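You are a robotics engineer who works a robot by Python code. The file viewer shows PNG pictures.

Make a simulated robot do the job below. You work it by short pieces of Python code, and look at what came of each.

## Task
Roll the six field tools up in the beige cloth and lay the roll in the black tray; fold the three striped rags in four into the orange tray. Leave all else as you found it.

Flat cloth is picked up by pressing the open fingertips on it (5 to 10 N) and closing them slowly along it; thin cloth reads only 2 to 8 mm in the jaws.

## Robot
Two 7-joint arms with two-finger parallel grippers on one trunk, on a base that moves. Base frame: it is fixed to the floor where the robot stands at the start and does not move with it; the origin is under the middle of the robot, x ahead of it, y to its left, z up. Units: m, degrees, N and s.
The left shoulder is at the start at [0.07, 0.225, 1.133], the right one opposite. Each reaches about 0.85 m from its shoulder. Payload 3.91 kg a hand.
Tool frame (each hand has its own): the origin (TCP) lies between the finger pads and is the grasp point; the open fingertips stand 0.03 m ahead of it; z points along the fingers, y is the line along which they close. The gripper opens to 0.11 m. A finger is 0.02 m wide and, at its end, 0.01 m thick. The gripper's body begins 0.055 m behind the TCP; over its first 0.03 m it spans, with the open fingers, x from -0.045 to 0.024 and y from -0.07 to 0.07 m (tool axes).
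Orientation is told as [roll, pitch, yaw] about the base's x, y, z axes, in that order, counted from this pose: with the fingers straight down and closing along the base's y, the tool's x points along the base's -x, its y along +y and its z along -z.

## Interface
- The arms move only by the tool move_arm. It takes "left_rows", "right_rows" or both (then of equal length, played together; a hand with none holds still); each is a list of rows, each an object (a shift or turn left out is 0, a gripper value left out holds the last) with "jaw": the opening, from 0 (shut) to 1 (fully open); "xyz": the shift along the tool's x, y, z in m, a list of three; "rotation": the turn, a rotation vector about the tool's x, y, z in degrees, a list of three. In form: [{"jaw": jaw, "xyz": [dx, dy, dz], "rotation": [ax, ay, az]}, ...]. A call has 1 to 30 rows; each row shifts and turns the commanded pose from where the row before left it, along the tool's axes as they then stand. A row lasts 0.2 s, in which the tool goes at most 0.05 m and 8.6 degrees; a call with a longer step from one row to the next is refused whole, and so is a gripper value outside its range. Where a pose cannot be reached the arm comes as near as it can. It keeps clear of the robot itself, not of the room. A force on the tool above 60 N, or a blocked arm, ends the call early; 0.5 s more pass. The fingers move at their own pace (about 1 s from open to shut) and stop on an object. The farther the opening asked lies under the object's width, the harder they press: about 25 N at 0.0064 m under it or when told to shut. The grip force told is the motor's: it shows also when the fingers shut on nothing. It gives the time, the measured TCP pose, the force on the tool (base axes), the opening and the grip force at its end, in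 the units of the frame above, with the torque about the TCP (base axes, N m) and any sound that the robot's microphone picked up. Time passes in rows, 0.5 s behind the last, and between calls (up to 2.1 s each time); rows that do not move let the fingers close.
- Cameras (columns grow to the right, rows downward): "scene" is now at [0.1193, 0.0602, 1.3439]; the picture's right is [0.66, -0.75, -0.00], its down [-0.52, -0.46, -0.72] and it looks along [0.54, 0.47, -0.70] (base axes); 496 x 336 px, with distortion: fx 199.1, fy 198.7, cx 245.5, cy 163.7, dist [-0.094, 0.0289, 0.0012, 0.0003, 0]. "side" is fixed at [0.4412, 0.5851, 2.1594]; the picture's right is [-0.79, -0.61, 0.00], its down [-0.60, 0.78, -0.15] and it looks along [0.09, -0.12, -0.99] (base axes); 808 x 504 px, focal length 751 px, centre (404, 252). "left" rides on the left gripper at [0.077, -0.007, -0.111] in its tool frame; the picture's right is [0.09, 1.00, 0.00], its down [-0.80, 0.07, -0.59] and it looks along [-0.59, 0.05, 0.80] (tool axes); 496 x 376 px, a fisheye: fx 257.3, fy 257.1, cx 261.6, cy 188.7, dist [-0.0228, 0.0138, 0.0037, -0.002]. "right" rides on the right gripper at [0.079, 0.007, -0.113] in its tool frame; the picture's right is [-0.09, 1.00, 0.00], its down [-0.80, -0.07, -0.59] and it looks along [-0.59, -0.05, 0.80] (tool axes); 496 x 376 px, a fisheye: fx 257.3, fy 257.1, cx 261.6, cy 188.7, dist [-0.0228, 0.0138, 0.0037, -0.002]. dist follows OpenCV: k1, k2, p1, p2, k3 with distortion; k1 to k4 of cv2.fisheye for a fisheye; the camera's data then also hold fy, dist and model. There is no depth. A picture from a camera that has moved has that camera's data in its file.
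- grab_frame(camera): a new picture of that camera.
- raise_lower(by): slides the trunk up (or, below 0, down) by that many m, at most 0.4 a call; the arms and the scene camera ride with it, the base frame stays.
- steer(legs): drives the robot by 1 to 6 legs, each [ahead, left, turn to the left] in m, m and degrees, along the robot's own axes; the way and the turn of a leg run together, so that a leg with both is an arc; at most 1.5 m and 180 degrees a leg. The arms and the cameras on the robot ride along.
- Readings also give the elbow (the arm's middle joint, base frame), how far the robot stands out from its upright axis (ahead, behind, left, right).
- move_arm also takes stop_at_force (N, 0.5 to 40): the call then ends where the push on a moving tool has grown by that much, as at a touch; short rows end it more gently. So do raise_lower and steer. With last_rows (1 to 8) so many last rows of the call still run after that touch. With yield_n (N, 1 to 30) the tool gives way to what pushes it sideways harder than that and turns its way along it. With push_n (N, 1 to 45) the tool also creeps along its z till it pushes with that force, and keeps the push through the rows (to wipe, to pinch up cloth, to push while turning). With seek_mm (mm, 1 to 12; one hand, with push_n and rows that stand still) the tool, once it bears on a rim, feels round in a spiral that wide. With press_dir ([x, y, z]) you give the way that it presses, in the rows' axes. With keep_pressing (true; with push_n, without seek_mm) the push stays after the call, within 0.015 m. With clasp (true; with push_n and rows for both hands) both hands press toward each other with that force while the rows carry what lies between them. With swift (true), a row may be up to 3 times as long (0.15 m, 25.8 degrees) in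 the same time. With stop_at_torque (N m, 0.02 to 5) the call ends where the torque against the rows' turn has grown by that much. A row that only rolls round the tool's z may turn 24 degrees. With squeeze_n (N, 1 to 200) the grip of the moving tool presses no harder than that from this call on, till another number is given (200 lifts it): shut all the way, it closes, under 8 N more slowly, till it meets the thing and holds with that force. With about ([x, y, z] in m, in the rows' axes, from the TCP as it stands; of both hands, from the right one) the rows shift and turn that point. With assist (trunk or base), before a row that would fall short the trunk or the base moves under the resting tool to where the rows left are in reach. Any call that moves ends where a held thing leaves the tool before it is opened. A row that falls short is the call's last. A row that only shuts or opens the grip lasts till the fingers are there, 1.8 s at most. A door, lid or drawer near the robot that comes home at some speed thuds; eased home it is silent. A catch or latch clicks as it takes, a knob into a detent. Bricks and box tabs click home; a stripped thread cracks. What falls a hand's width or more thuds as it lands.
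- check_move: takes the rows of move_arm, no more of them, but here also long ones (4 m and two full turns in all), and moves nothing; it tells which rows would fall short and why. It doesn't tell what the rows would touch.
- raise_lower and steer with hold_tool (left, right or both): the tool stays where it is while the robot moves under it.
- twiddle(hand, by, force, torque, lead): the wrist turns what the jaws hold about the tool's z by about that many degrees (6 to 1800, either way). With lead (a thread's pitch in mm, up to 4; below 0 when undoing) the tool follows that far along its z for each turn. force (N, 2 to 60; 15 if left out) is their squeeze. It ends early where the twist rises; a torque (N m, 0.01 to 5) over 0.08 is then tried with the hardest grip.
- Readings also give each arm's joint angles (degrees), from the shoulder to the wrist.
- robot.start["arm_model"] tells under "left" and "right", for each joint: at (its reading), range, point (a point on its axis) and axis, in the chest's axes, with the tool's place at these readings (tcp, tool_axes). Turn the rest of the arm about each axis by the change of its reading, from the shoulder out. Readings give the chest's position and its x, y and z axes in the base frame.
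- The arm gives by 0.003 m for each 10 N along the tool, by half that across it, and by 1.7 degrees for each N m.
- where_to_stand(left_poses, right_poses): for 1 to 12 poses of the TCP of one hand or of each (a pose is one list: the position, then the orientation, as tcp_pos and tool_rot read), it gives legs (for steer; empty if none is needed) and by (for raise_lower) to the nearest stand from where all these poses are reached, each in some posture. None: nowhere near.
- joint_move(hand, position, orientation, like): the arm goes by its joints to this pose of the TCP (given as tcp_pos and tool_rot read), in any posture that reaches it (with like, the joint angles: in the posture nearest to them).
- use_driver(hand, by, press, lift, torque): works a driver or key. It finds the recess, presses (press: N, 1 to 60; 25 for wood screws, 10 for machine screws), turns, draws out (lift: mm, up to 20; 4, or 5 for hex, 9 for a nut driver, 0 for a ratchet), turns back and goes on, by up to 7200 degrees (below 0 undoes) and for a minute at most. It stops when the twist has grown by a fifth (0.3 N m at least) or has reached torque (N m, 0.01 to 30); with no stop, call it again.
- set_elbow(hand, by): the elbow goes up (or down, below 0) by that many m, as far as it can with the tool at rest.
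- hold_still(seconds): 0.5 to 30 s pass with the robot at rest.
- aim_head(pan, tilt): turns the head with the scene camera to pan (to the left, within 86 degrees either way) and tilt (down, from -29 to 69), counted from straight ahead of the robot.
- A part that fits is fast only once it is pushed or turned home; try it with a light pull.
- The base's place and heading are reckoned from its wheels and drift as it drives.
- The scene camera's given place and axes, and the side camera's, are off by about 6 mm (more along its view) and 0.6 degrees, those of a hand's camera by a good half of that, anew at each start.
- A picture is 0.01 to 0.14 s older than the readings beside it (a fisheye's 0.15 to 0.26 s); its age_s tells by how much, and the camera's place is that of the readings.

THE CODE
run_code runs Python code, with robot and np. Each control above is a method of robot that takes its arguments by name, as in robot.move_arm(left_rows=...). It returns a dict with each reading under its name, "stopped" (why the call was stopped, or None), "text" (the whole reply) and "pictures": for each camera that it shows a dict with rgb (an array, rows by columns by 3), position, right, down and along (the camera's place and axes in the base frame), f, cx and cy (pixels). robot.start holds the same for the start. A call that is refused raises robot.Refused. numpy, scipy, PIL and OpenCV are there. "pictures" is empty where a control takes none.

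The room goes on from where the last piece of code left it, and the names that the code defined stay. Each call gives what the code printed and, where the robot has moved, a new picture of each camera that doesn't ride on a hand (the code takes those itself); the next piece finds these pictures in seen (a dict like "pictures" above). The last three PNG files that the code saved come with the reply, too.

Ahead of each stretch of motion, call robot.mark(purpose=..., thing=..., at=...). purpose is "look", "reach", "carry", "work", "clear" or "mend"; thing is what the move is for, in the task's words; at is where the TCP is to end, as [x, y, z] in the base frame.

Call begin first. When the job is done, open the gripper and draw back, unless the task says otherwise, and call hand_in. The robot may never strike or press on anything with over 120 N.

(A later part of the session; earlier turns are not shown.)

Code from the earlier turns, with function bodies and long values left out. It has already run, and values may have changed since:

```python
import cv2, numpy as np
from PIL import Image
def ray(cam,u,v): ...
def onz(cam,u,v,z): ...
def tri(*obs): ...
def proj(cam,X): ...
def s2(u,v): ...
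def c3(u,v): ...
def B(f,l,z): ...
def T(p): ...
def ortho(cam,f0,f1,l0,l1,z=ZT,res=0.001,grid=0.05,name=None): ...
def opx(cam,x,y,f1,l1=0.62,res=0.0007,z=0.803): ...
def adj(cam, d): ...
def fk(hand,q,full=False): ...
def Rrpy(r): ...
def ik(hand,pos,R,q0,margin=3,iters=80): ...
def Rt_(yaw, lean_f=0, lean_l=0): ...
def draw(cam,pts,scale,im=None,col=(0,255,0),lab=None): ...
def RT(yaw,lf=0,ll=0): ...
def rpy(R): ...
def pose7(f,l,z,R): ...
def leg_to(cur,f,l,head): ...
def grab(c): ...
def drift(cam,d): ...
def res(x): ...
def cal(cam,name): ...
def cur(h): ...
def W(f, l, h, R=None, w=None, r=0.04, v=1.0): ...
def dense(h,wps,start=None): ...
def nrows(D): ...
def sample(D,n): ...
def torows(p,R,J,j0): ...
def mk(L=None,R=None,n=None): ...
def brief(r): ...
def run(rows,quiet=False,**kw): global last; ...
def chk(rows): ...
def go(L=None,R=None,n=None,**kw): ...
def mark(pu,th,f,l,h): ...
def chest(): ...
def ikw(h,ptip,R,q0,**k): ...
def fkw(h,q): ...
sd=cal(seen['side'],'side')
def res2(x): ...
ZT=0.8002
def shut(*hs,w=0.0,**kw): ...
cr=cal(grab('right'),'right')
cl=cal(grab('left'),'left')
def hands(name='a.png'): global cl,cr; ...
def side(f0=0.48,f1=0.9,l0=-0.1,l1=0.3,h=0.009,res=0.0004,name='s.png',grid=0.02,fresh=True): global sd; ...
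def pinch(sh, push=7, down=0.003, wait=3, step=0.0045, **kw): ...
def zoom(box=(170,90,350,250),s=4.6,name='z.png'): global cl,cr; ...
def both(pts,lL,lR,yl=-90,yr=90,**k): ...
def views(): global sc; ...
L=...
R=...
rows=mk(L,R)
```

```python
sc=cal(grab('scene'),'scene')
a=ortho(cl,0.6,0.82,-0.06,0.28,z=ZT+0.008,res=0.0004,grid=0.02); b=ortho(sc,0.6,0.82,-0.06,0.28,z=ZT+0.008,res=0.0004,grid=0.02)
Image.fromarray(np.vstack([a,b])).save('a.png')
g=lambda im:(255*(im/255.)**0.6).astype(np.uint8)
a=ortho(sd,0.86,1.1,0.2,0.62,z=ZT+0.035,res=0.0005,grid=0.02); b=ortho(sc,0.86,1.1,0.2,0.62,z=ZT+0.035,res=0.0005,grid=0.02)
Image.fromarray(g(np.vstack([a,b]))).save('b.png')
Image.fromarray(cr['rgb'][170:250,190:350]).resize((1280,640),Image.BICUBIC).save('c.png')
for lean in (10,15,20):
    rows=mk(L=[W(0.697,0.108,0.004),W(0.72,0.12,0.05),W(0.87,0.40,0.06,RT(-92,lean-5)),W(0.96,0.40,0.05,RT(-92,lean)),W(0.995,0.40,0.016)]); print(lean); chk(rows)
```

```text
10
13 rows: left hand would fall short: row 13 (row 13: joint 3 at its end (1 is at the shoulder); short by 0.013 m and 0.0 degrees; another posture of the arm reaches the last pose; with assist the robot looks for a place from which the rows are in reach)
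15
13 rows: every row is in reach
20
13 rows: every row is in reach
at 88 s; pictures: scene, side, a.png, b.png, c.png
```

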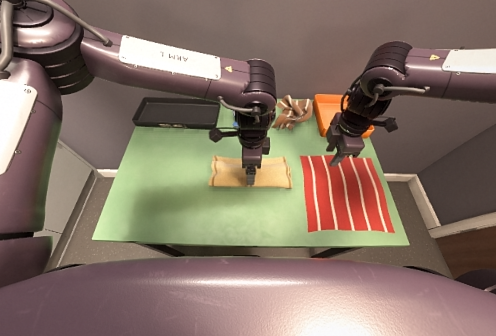

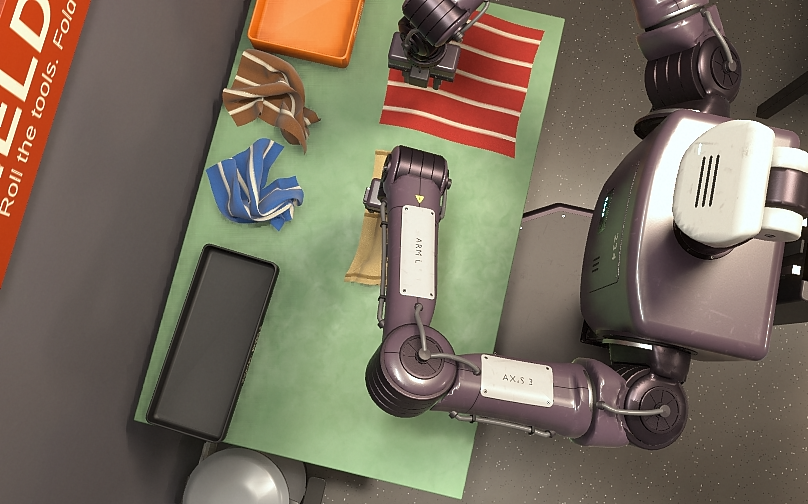

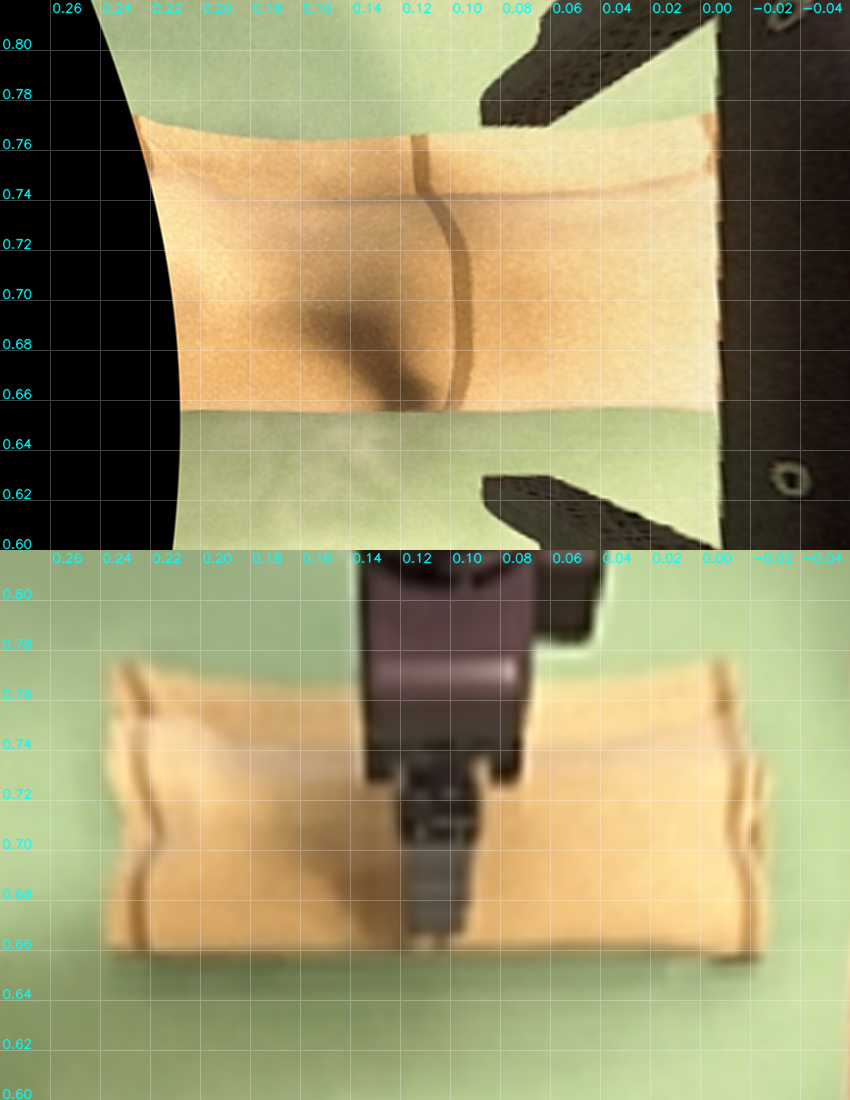

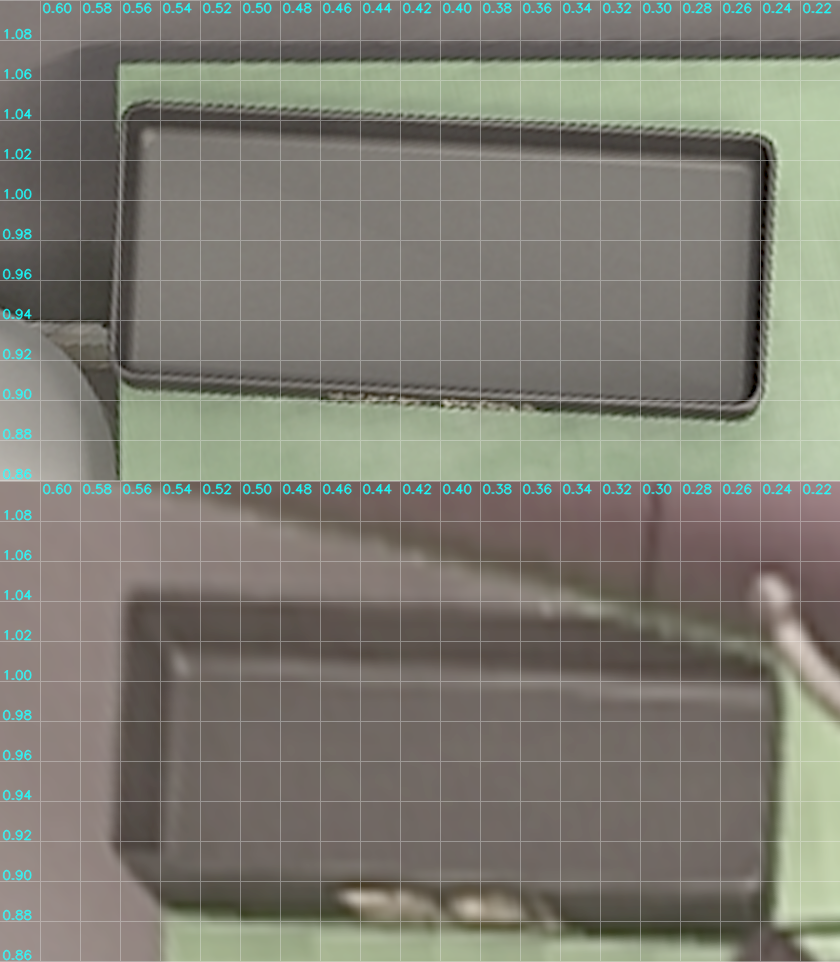

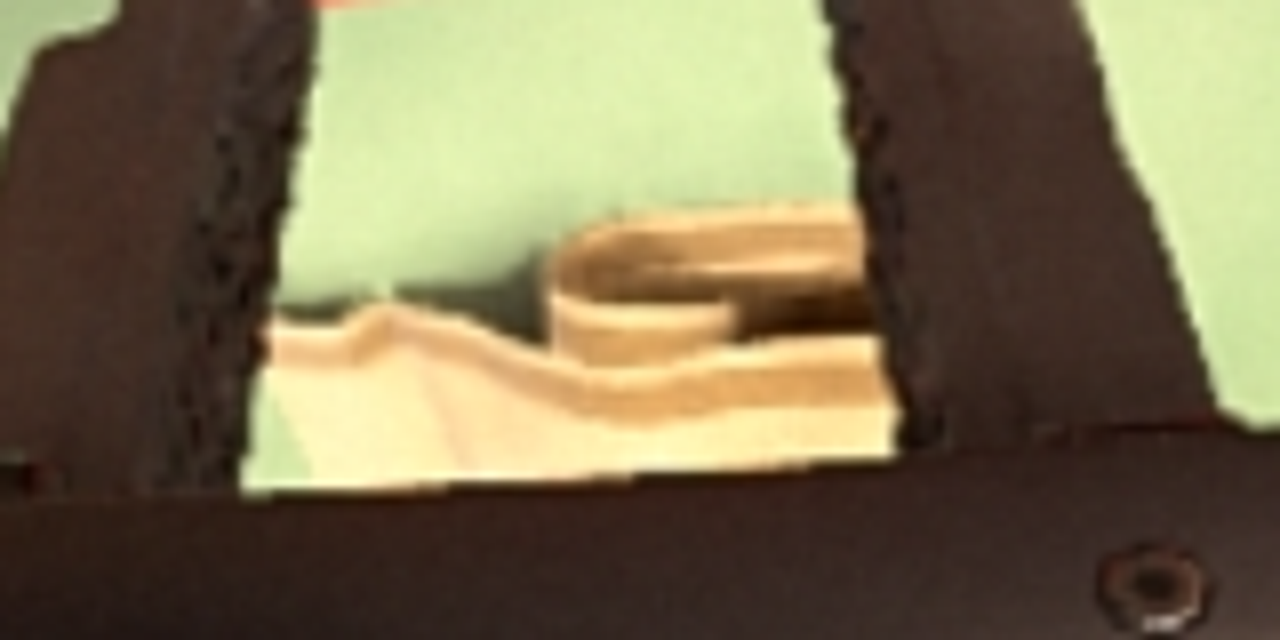

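```python
mark('reach','tool roll',0.6955,0.106,0.005)
go(L=[W(0.6955,0.106,0.04,r=0.01),W(0.6955,0.106,0.005,v=0.5)],quiet=True)
rows={'left_rows':[{'jaw':w/0.11} for w in (0.092,0.084,0.076,0.068,0.06,0.05,0.04)]+[{},{}]}
run(rows,squeeze_n=15); hands()
Image.fromarray(cr['rgb'][170:250,190:350]).resize((1280,640),Image.BICUBIC).save('c.png')
```

```text
left tip f,l,h [0.6956 0.1055 0.0057] rpy [  0.    0.3 -89.8] F [-1.4 -0.8  0.2] open 0.0605 grip 15.1 q [ 100    4 -119   93  -62    8   87]
right tip f,l,h [ 0.7197 -0.1296  0.0909] rpy [-0.1  0.1 90.1] F [-0.9  1.7 -0.5] open 0.0406 grip 0.0 q [ 120   50 -129  112  -69   12   58]
t 92.2 chest z 1.1894 stopped None ["left joints allow a turn about the tool's z of: [280.0, -90.0]"]
at 92 s; pictures: scene, side, a.png, c.png
```

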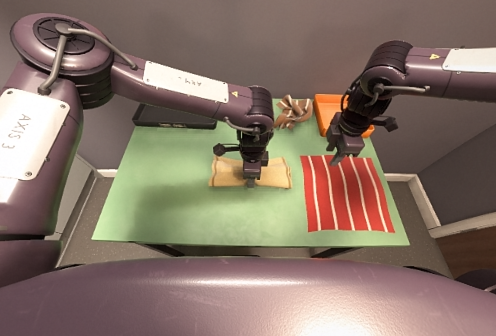

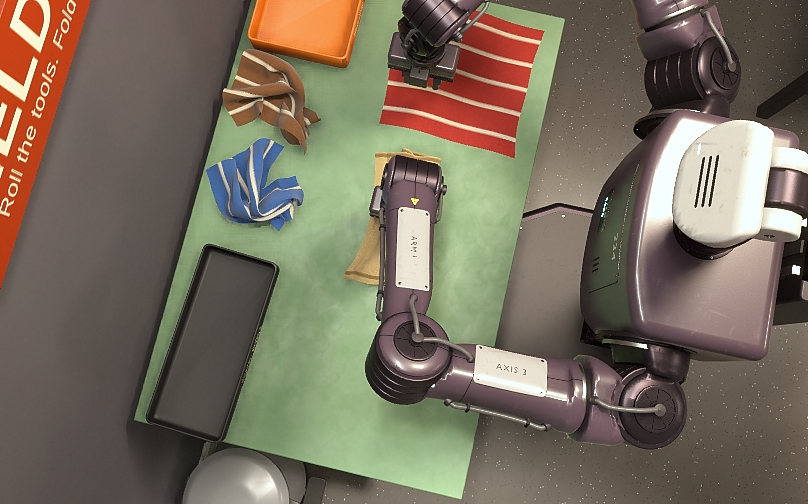

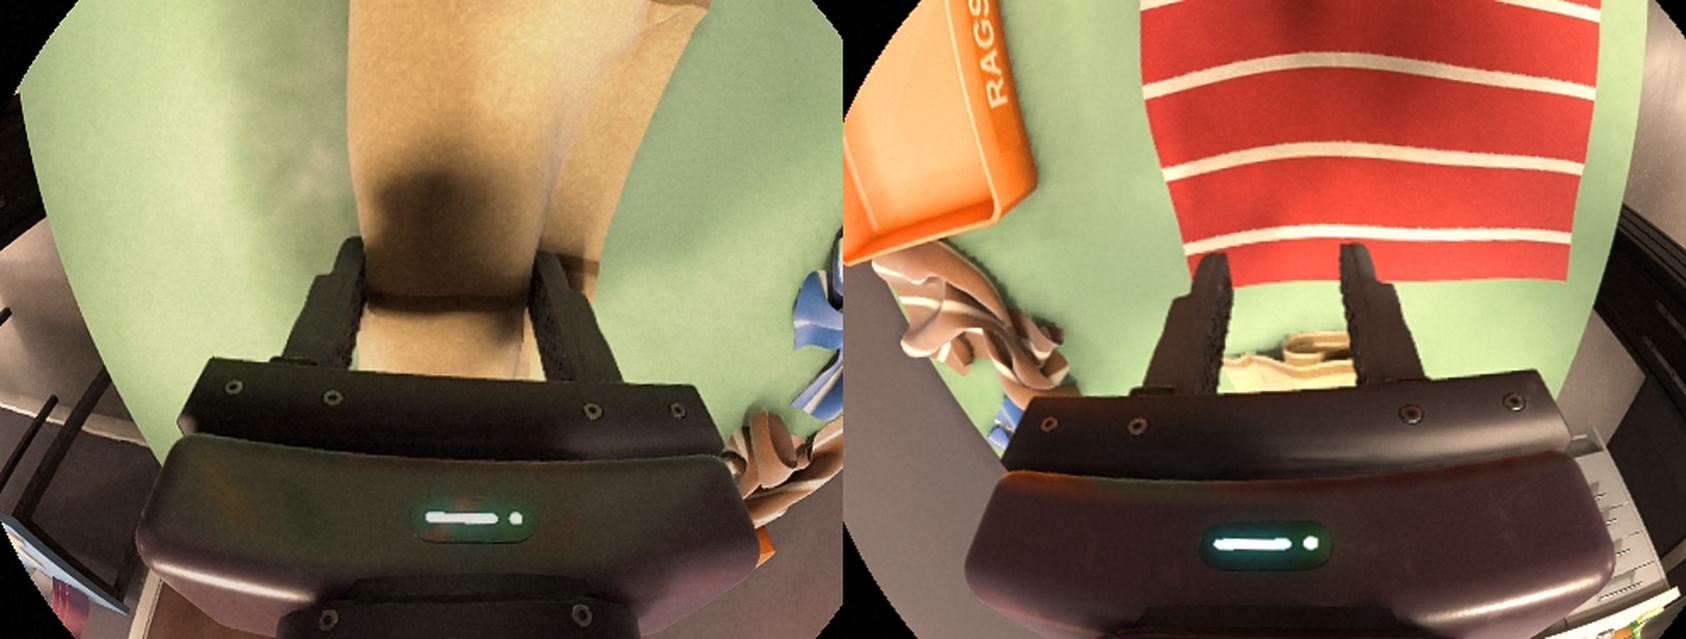

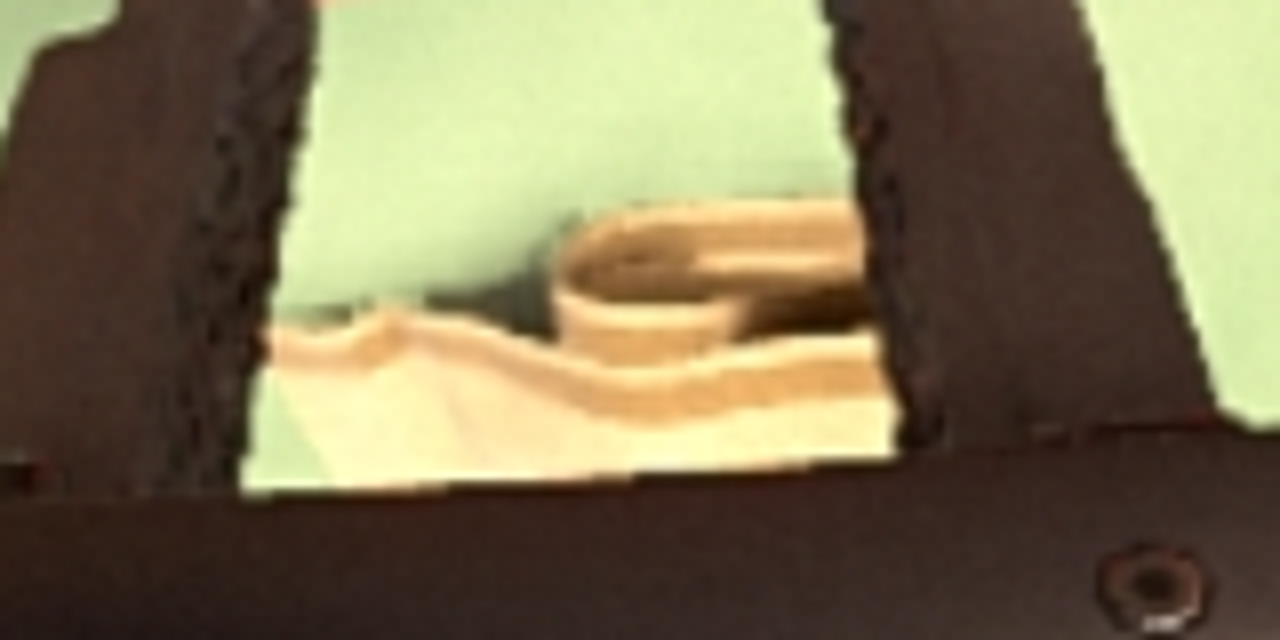

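```python
for lean in (5,8,11):
    rows=mk(L=[W(0.70,0.108,0.035,r=0.02,v=0.5),W(0.80,0.37,0.06,RT(-93,lean/2),r=0.06,v=0.8),W(0.88,0.399,0.052,RT(-93,lean),v=0.7),W(0.953,0.399,0.05,r=0.01,v=0.5),W(0.981,0.399,0.014,v=0.3)]); print(lean); chk(rows)
```

```text
5
20 rows: left hand would fall short: row 18, 19, 20 (row 18: joint 3 at its end (1 is at the shoulder); short by 0.014 m and 0.0 degrees; another posture of the arm reaches the last pose; with assist the robot looks for a place from which the rows are in reach)
8
20 rows: left hand would fall short: row 19 (row 19: joint 3 at its end (1 is at the shoulder); short by 0.005 m and 0.0 degrees; another posture of the arm reaches the last pose; with assist the robot looks for a place from which the rows are in reach)
11
20 rows: every row is in reach
at 92 s; pictures: scene, side
```

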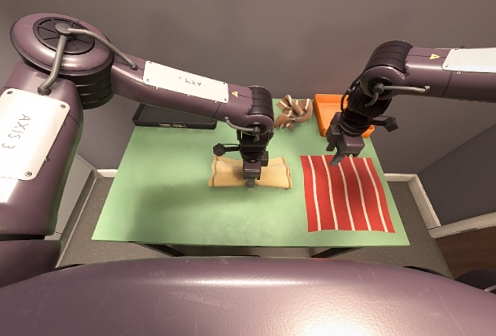

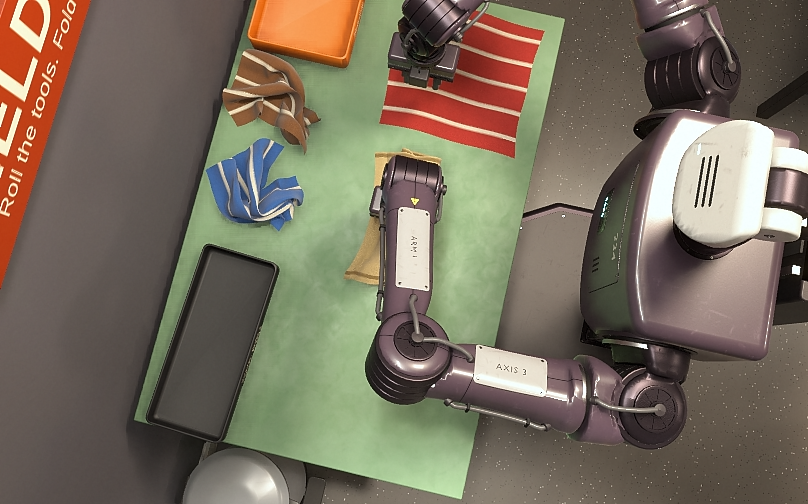

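```python
mark('carry','tool roll',0.981,0.399,0.014)
rows=mk(L=[W(0.70,0.108,0.04,r=0.02,v=0.4),W(0.79,0.36,0.06,RT(-93,6),r=0.06,v=0.7),W(0.84,0.399,0.056,RT(-93,11),v=0.6)])
rows['left_rows'][0]['jaw']=0.0
run(rows,squeeze_n=15); hands()
sc=cal(grab('scene'),'scene'); Image.fromarray(sc['rgb'][85:175,110:250]).resize((1260,810),Image.BICUBIC).save('c.png')
side(0.72,1.1,0.2,0.62,h=0.05);
```

```text
left tip f,l,h [0.7199 0.1639 0.0432] rpy [  1.1  -0.2 -90.6] F [-0.1 -2.2 -0.5] open 0.0426 grip 0.1 q [ 106   15 -120   99  -62   10   81]
right tip f,l,h [ 0.7198 -0.1287  0.0909] rpy [-0.1  0.1 90.1] F [ 0.1  1.9 -0.1] open 0.0406 grip 0.1 q [ 120   50 -130  112  -69   12   58]
t 93.4 chest z 1.1907 stopped stopped in row 5 (left hand): the held thing left the tool; the commanded pose is now the measured one ["left joints allow a turn about the tool's z of: [270.0, -100.0]", 'stopped in row 5 (left hand): the held thing left the tool; the commanded pose is now the measured one']
at 95 s; pictures: scene, side, a.png, c.png, s.png
```

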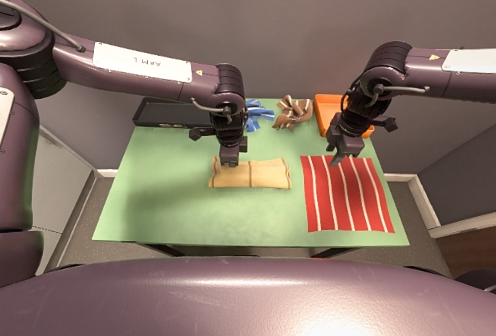

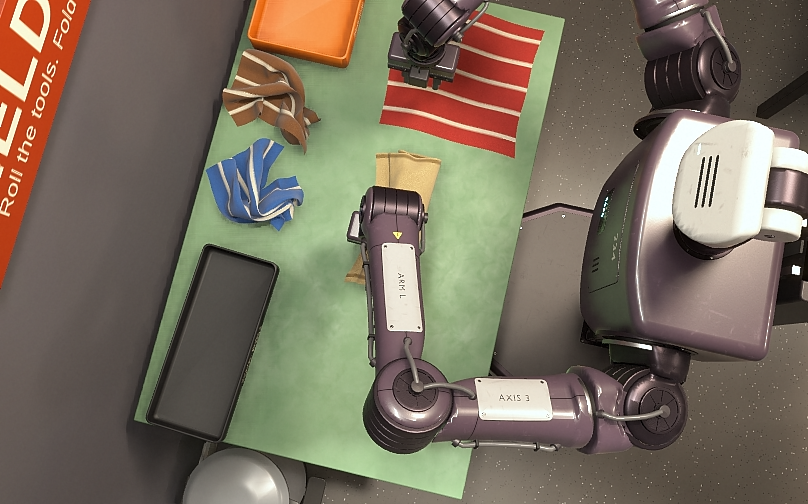

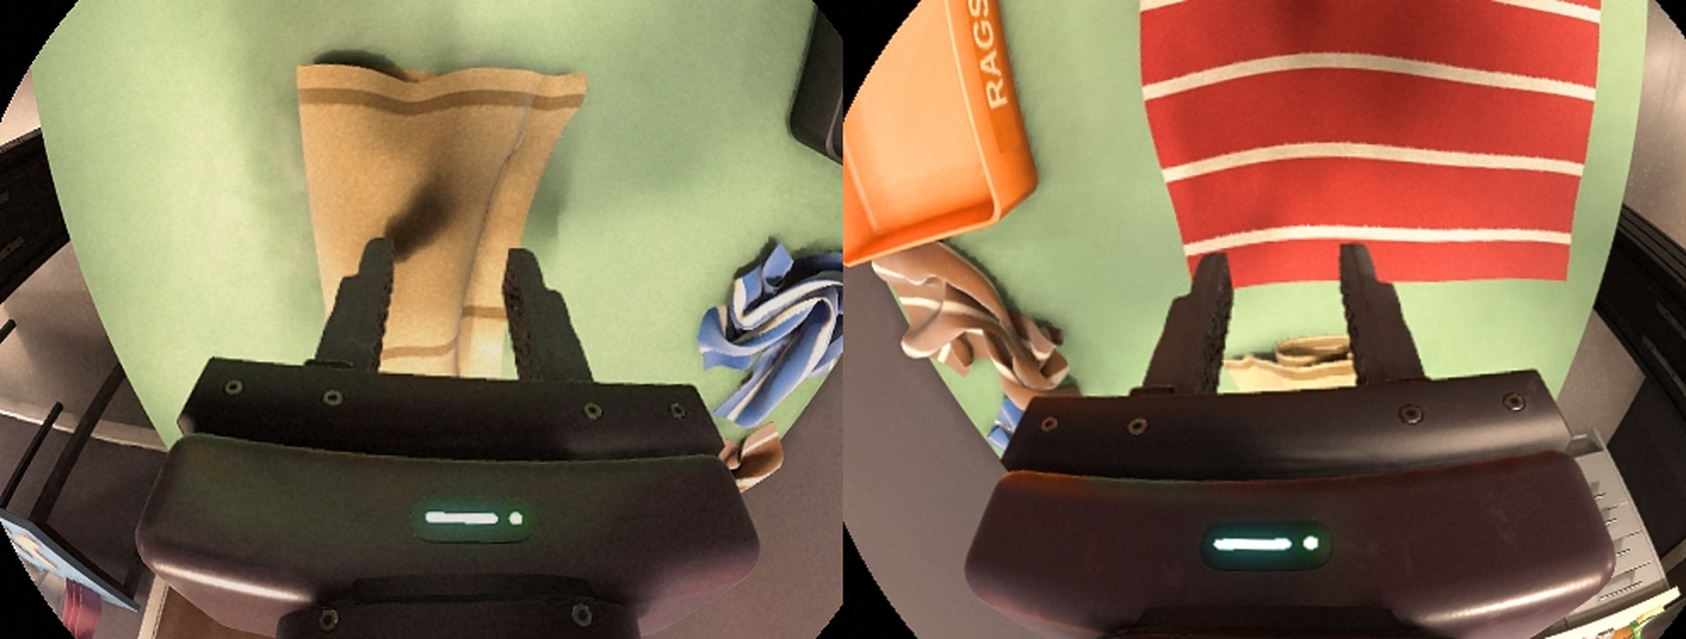

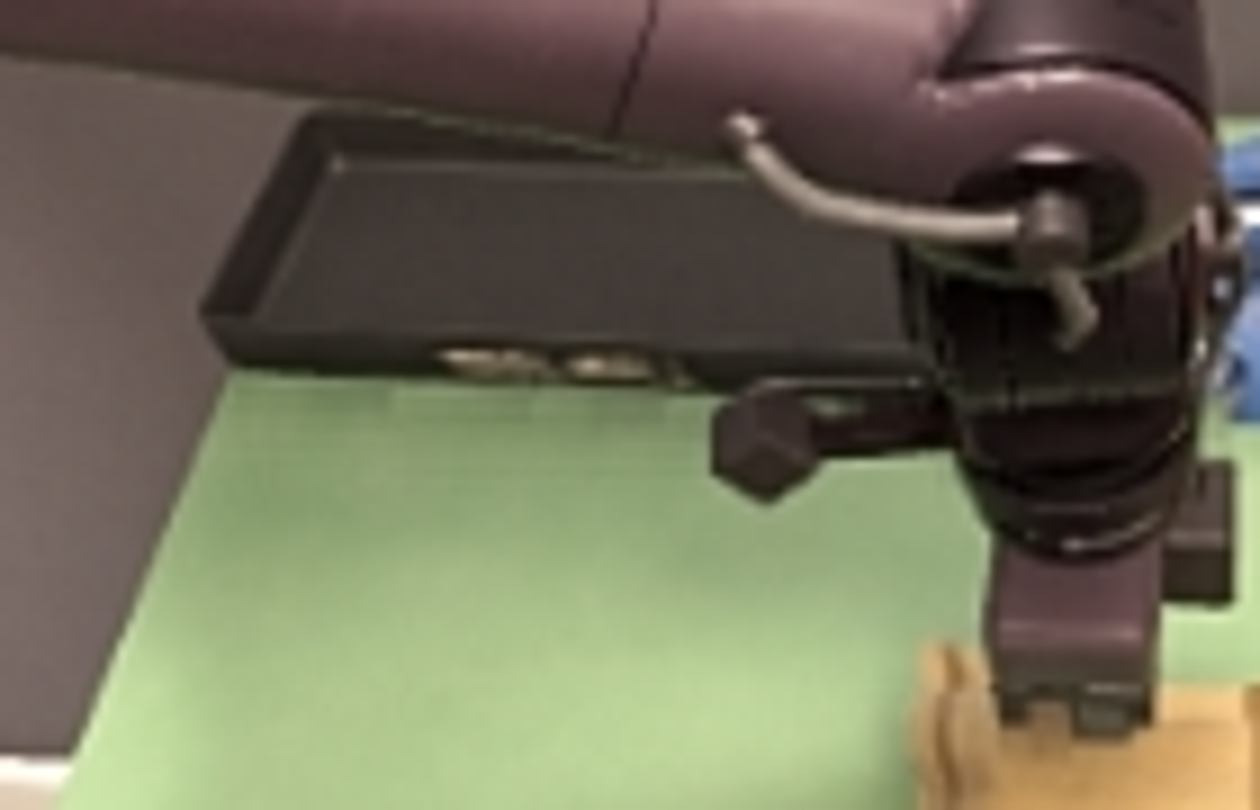

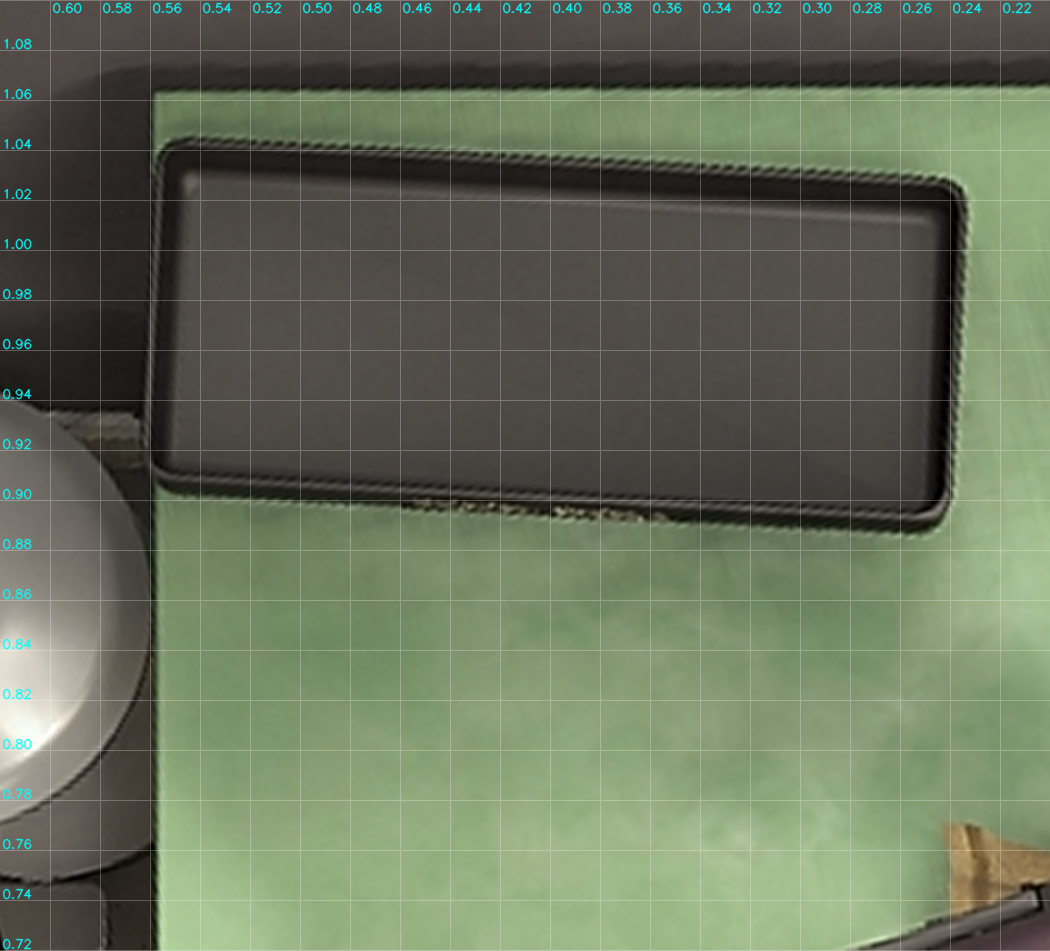

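```python
a=ortho(cl,0.6,0.82,-0.06,0.28,z=ZT+0.008,res=0.0004,grid=0.02); b=ortho(sc,0.6,0.82,-0.06,0.28,z=ZT+0.008,res=0.0004,grid=0.02); c=ortho(sd,0.6,0.82,-0.06,0.28,z=ZT+0.008,res=0.0004,grid=0.02)
d=ortho(cr,0.6,0.82,-0.06,0.28,z=ZT+0.008,res=0.0004,grid=0.02)
Image.fromarray(np.hstack([np.vstack([a,b]),np.vstack([c,d])])).save('a.png')
Image.fromarray(cr['rgb'][170:250,190:350]).resize((1280,640),Image.BICUBIC).save('c.png')
```

```text
at 95 s; pictures: a.png, c.png
```

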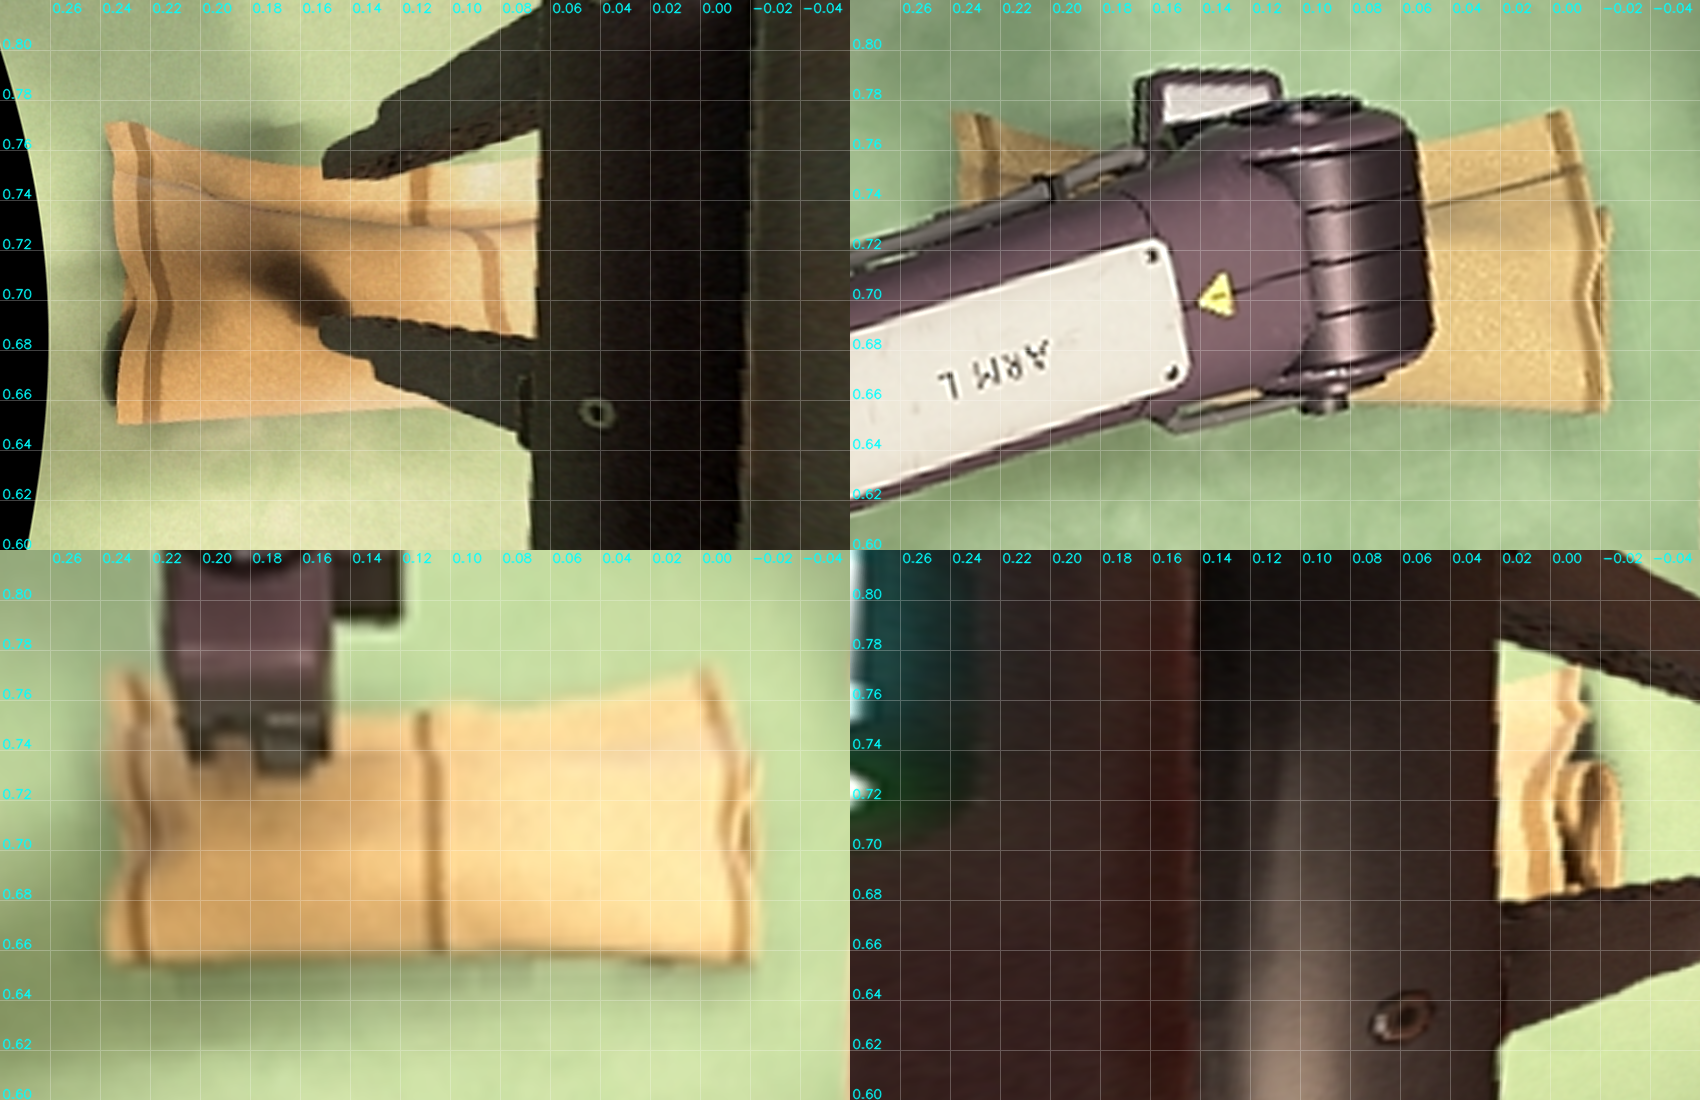

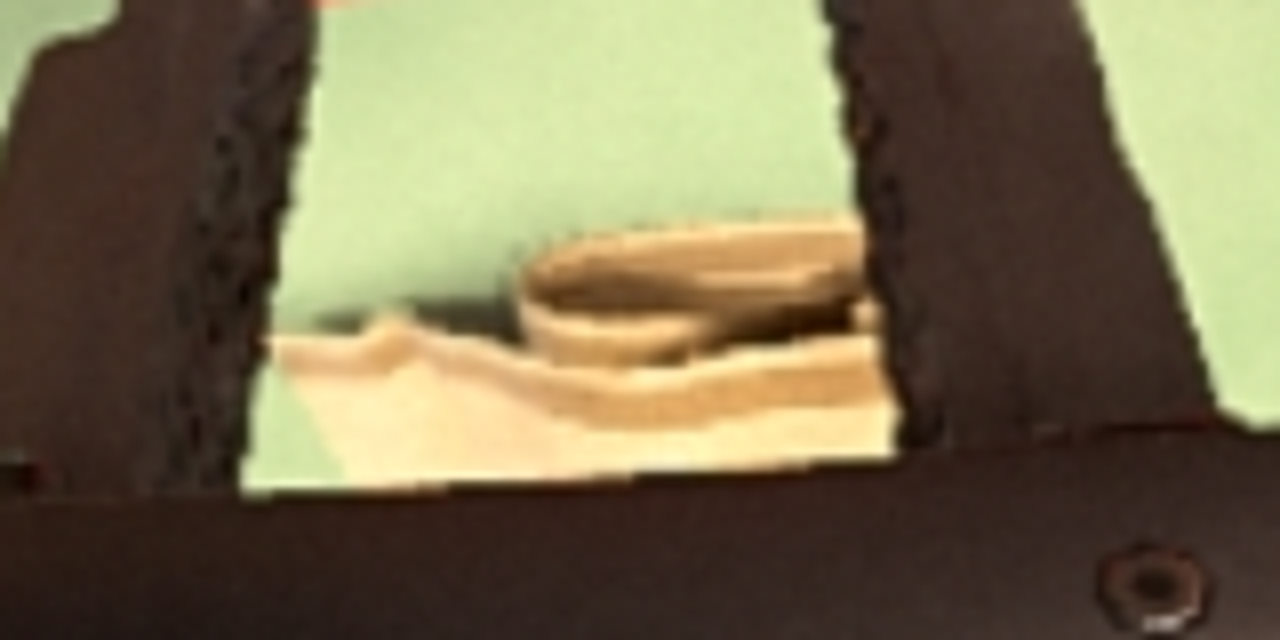

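```python
mark('mend','tool roll',0.694,0.106,0.002)
go(L=[W(0.705,0.135,0.06,None,0.075,r=0.02,v=0.5),W(0.694,0.106,0.052,RT(-90),0.092,r=0.015,v=0.4),W(0.694,0.106,0.0018,v=0.4)])
rows={'left_rows':[{'jaw':w/0.11} for w in (0.084,0.076,0.068,0.06,0.05,0.0)]+[{},{}]}
run(rows,squeeze_n=200); hands()
Image.fromarray(cr['rgb'][170:250,190:350]).resize((1280,640),Image.BICUBIC).save('c.png')
```

```text
left tip f,l,h [0.6936 0.1049 0.0022] rpy [ -0.1   0.  -90.1] F [0.  1.3 0.8] open 0.0925 grip 0.2 q [ 100    4 -119   93  -61    8   87]
right tip f,l,h [ 0.7197 -0.1296  0.0908] rpy [-0.1  0.1 90.1] F [0.  0.8 0.8] open 0.0406 grip 0.1 q [ 120   50 -130  112  -69   12   58]
t 96.7 chest z 1.1906 stopped None ["left joints allow a turn about the tool's z of: [280.0, -90.0]"]
left tip f,l,h [0.6936 0.1053 0.0029] rpy [ -0.2  -0.2 -90.1] F [0.9 0.6 1.8] open 0.0598 grip 22.6 q [ 100    5 -119   93  -61    8   87]
right tip f,l,h [ 0.7197 -0.1296  0.0908] rpy [-0.1  0.1 90.1] F [-0.   0.7  0.9] open 0.0406 grip 0.0 q [ 120   50 -130  112  -69   12   58]
t 104.4 chest z 1.1906 stopped None ["left joints allow a turn about the tool's z of: [280.0, -90.0]"]
at 104 s; pictures: scene, side, a.png, c.png
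```

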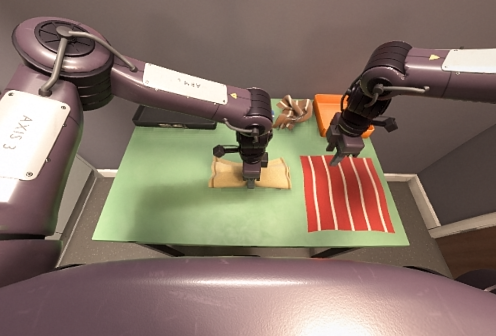

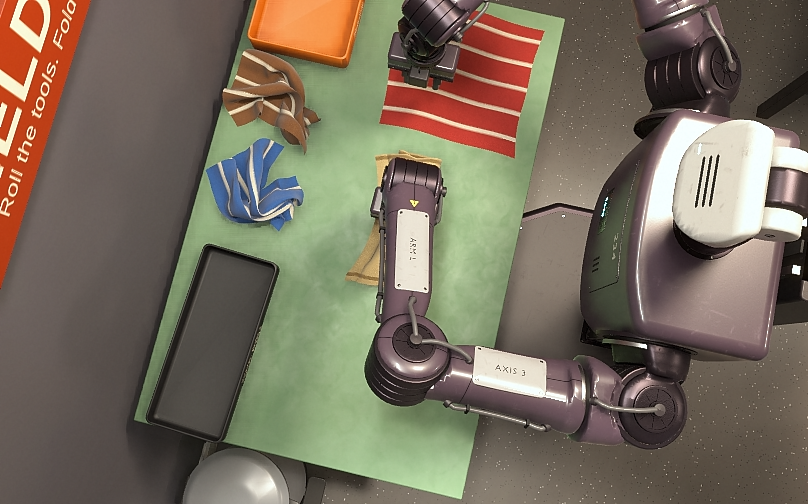

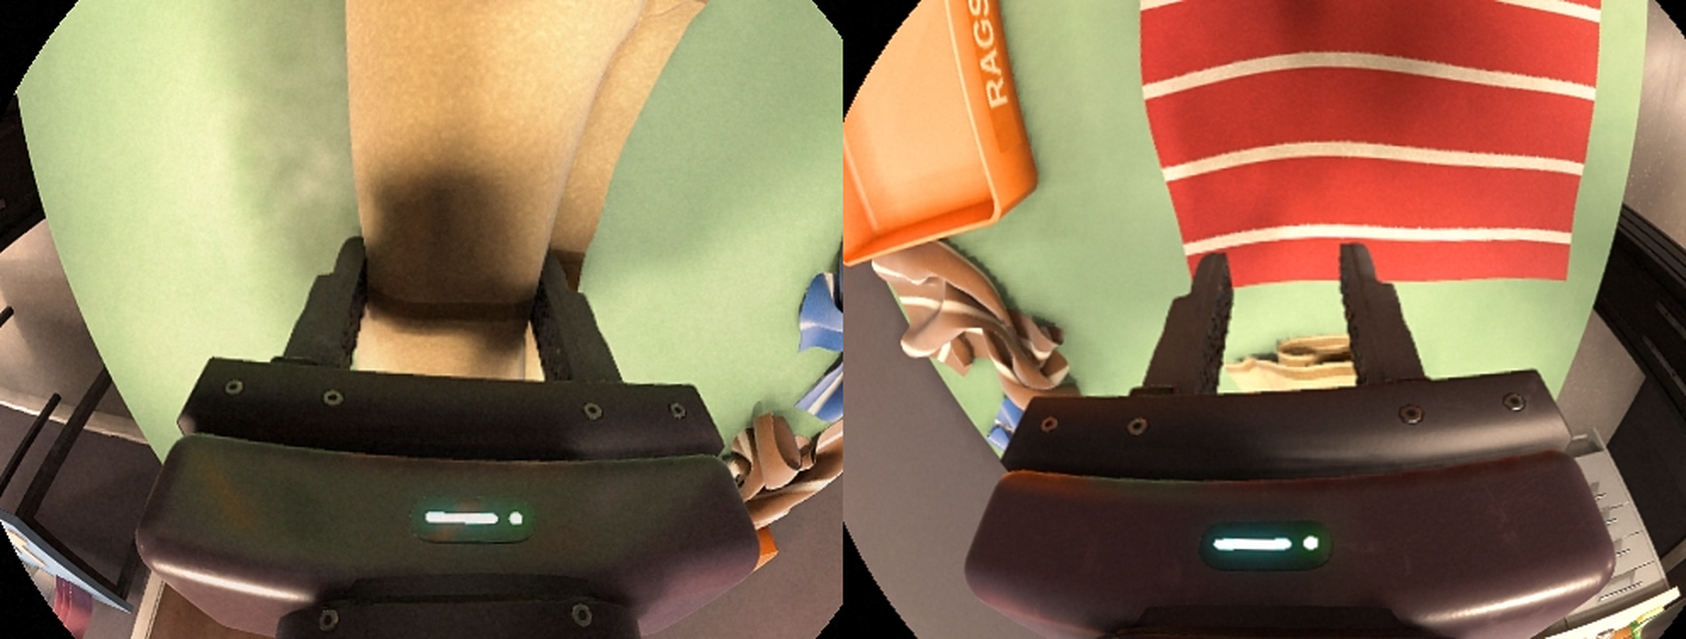

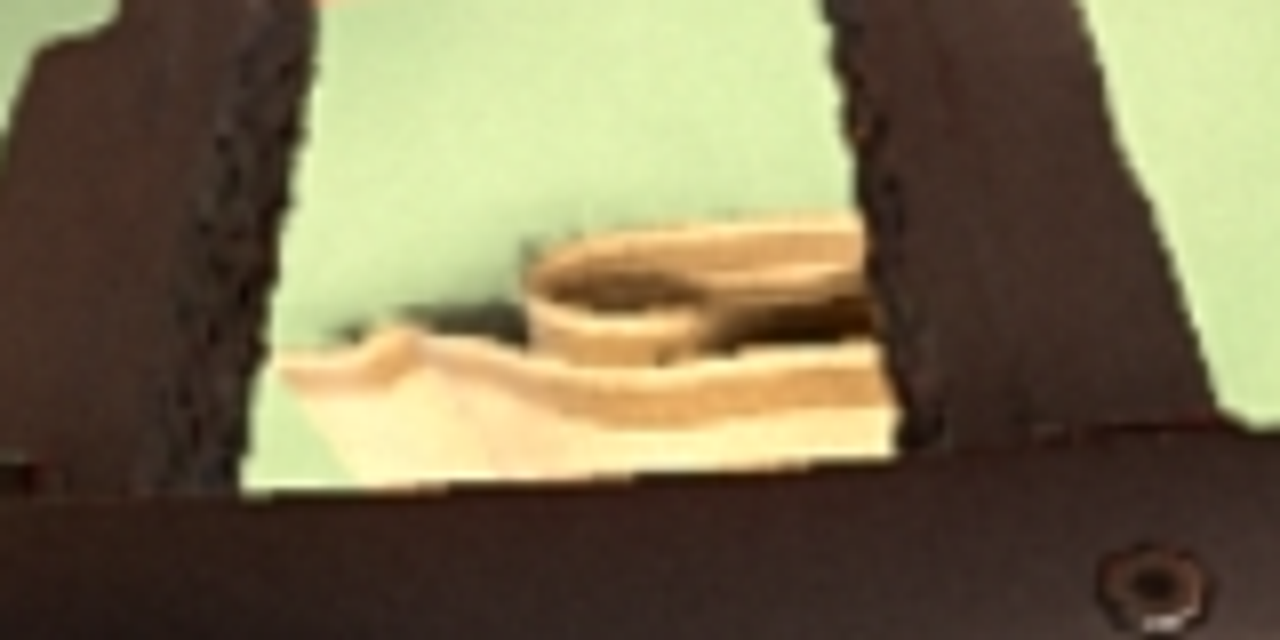

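```python
mark('carry','tool roll',0.981,0.399,0.012)
go(L=[W(0.6936,0.1053,0.012,v=0.08,r=0),W(0.695,0.107,0.035,v=0.15)]); hands()
Image.fromarray(cr['rgb'][170:270,190:350]).resize((1280,800),Image.BICUBIC).save('c.png')
```

```text
left tip f,l,h [0.6953 0.1072 0.0347] rpy [ -0.1  -0.2 -90.1] F [-1.6  0.3 -2.4] open 0.0598 grip 22.7 q [ 103    6 -116   96  -64   10   88]
right tip f,l,h [ 0.7198 -0.1295  0.0909] rpy [-0.1  0.1 90.1] F [-0.   0.7  1. ] open 0.0406 grip 0.0 q [ 120   50 -130  112  -69   12   58]
t 106.3 chest z 1.1906 stopped None ["left joints allow a turn about the tool's z of: [280.0, -90.0]"]
at 107 s; pictures: scene, side, a.png, c.png
```

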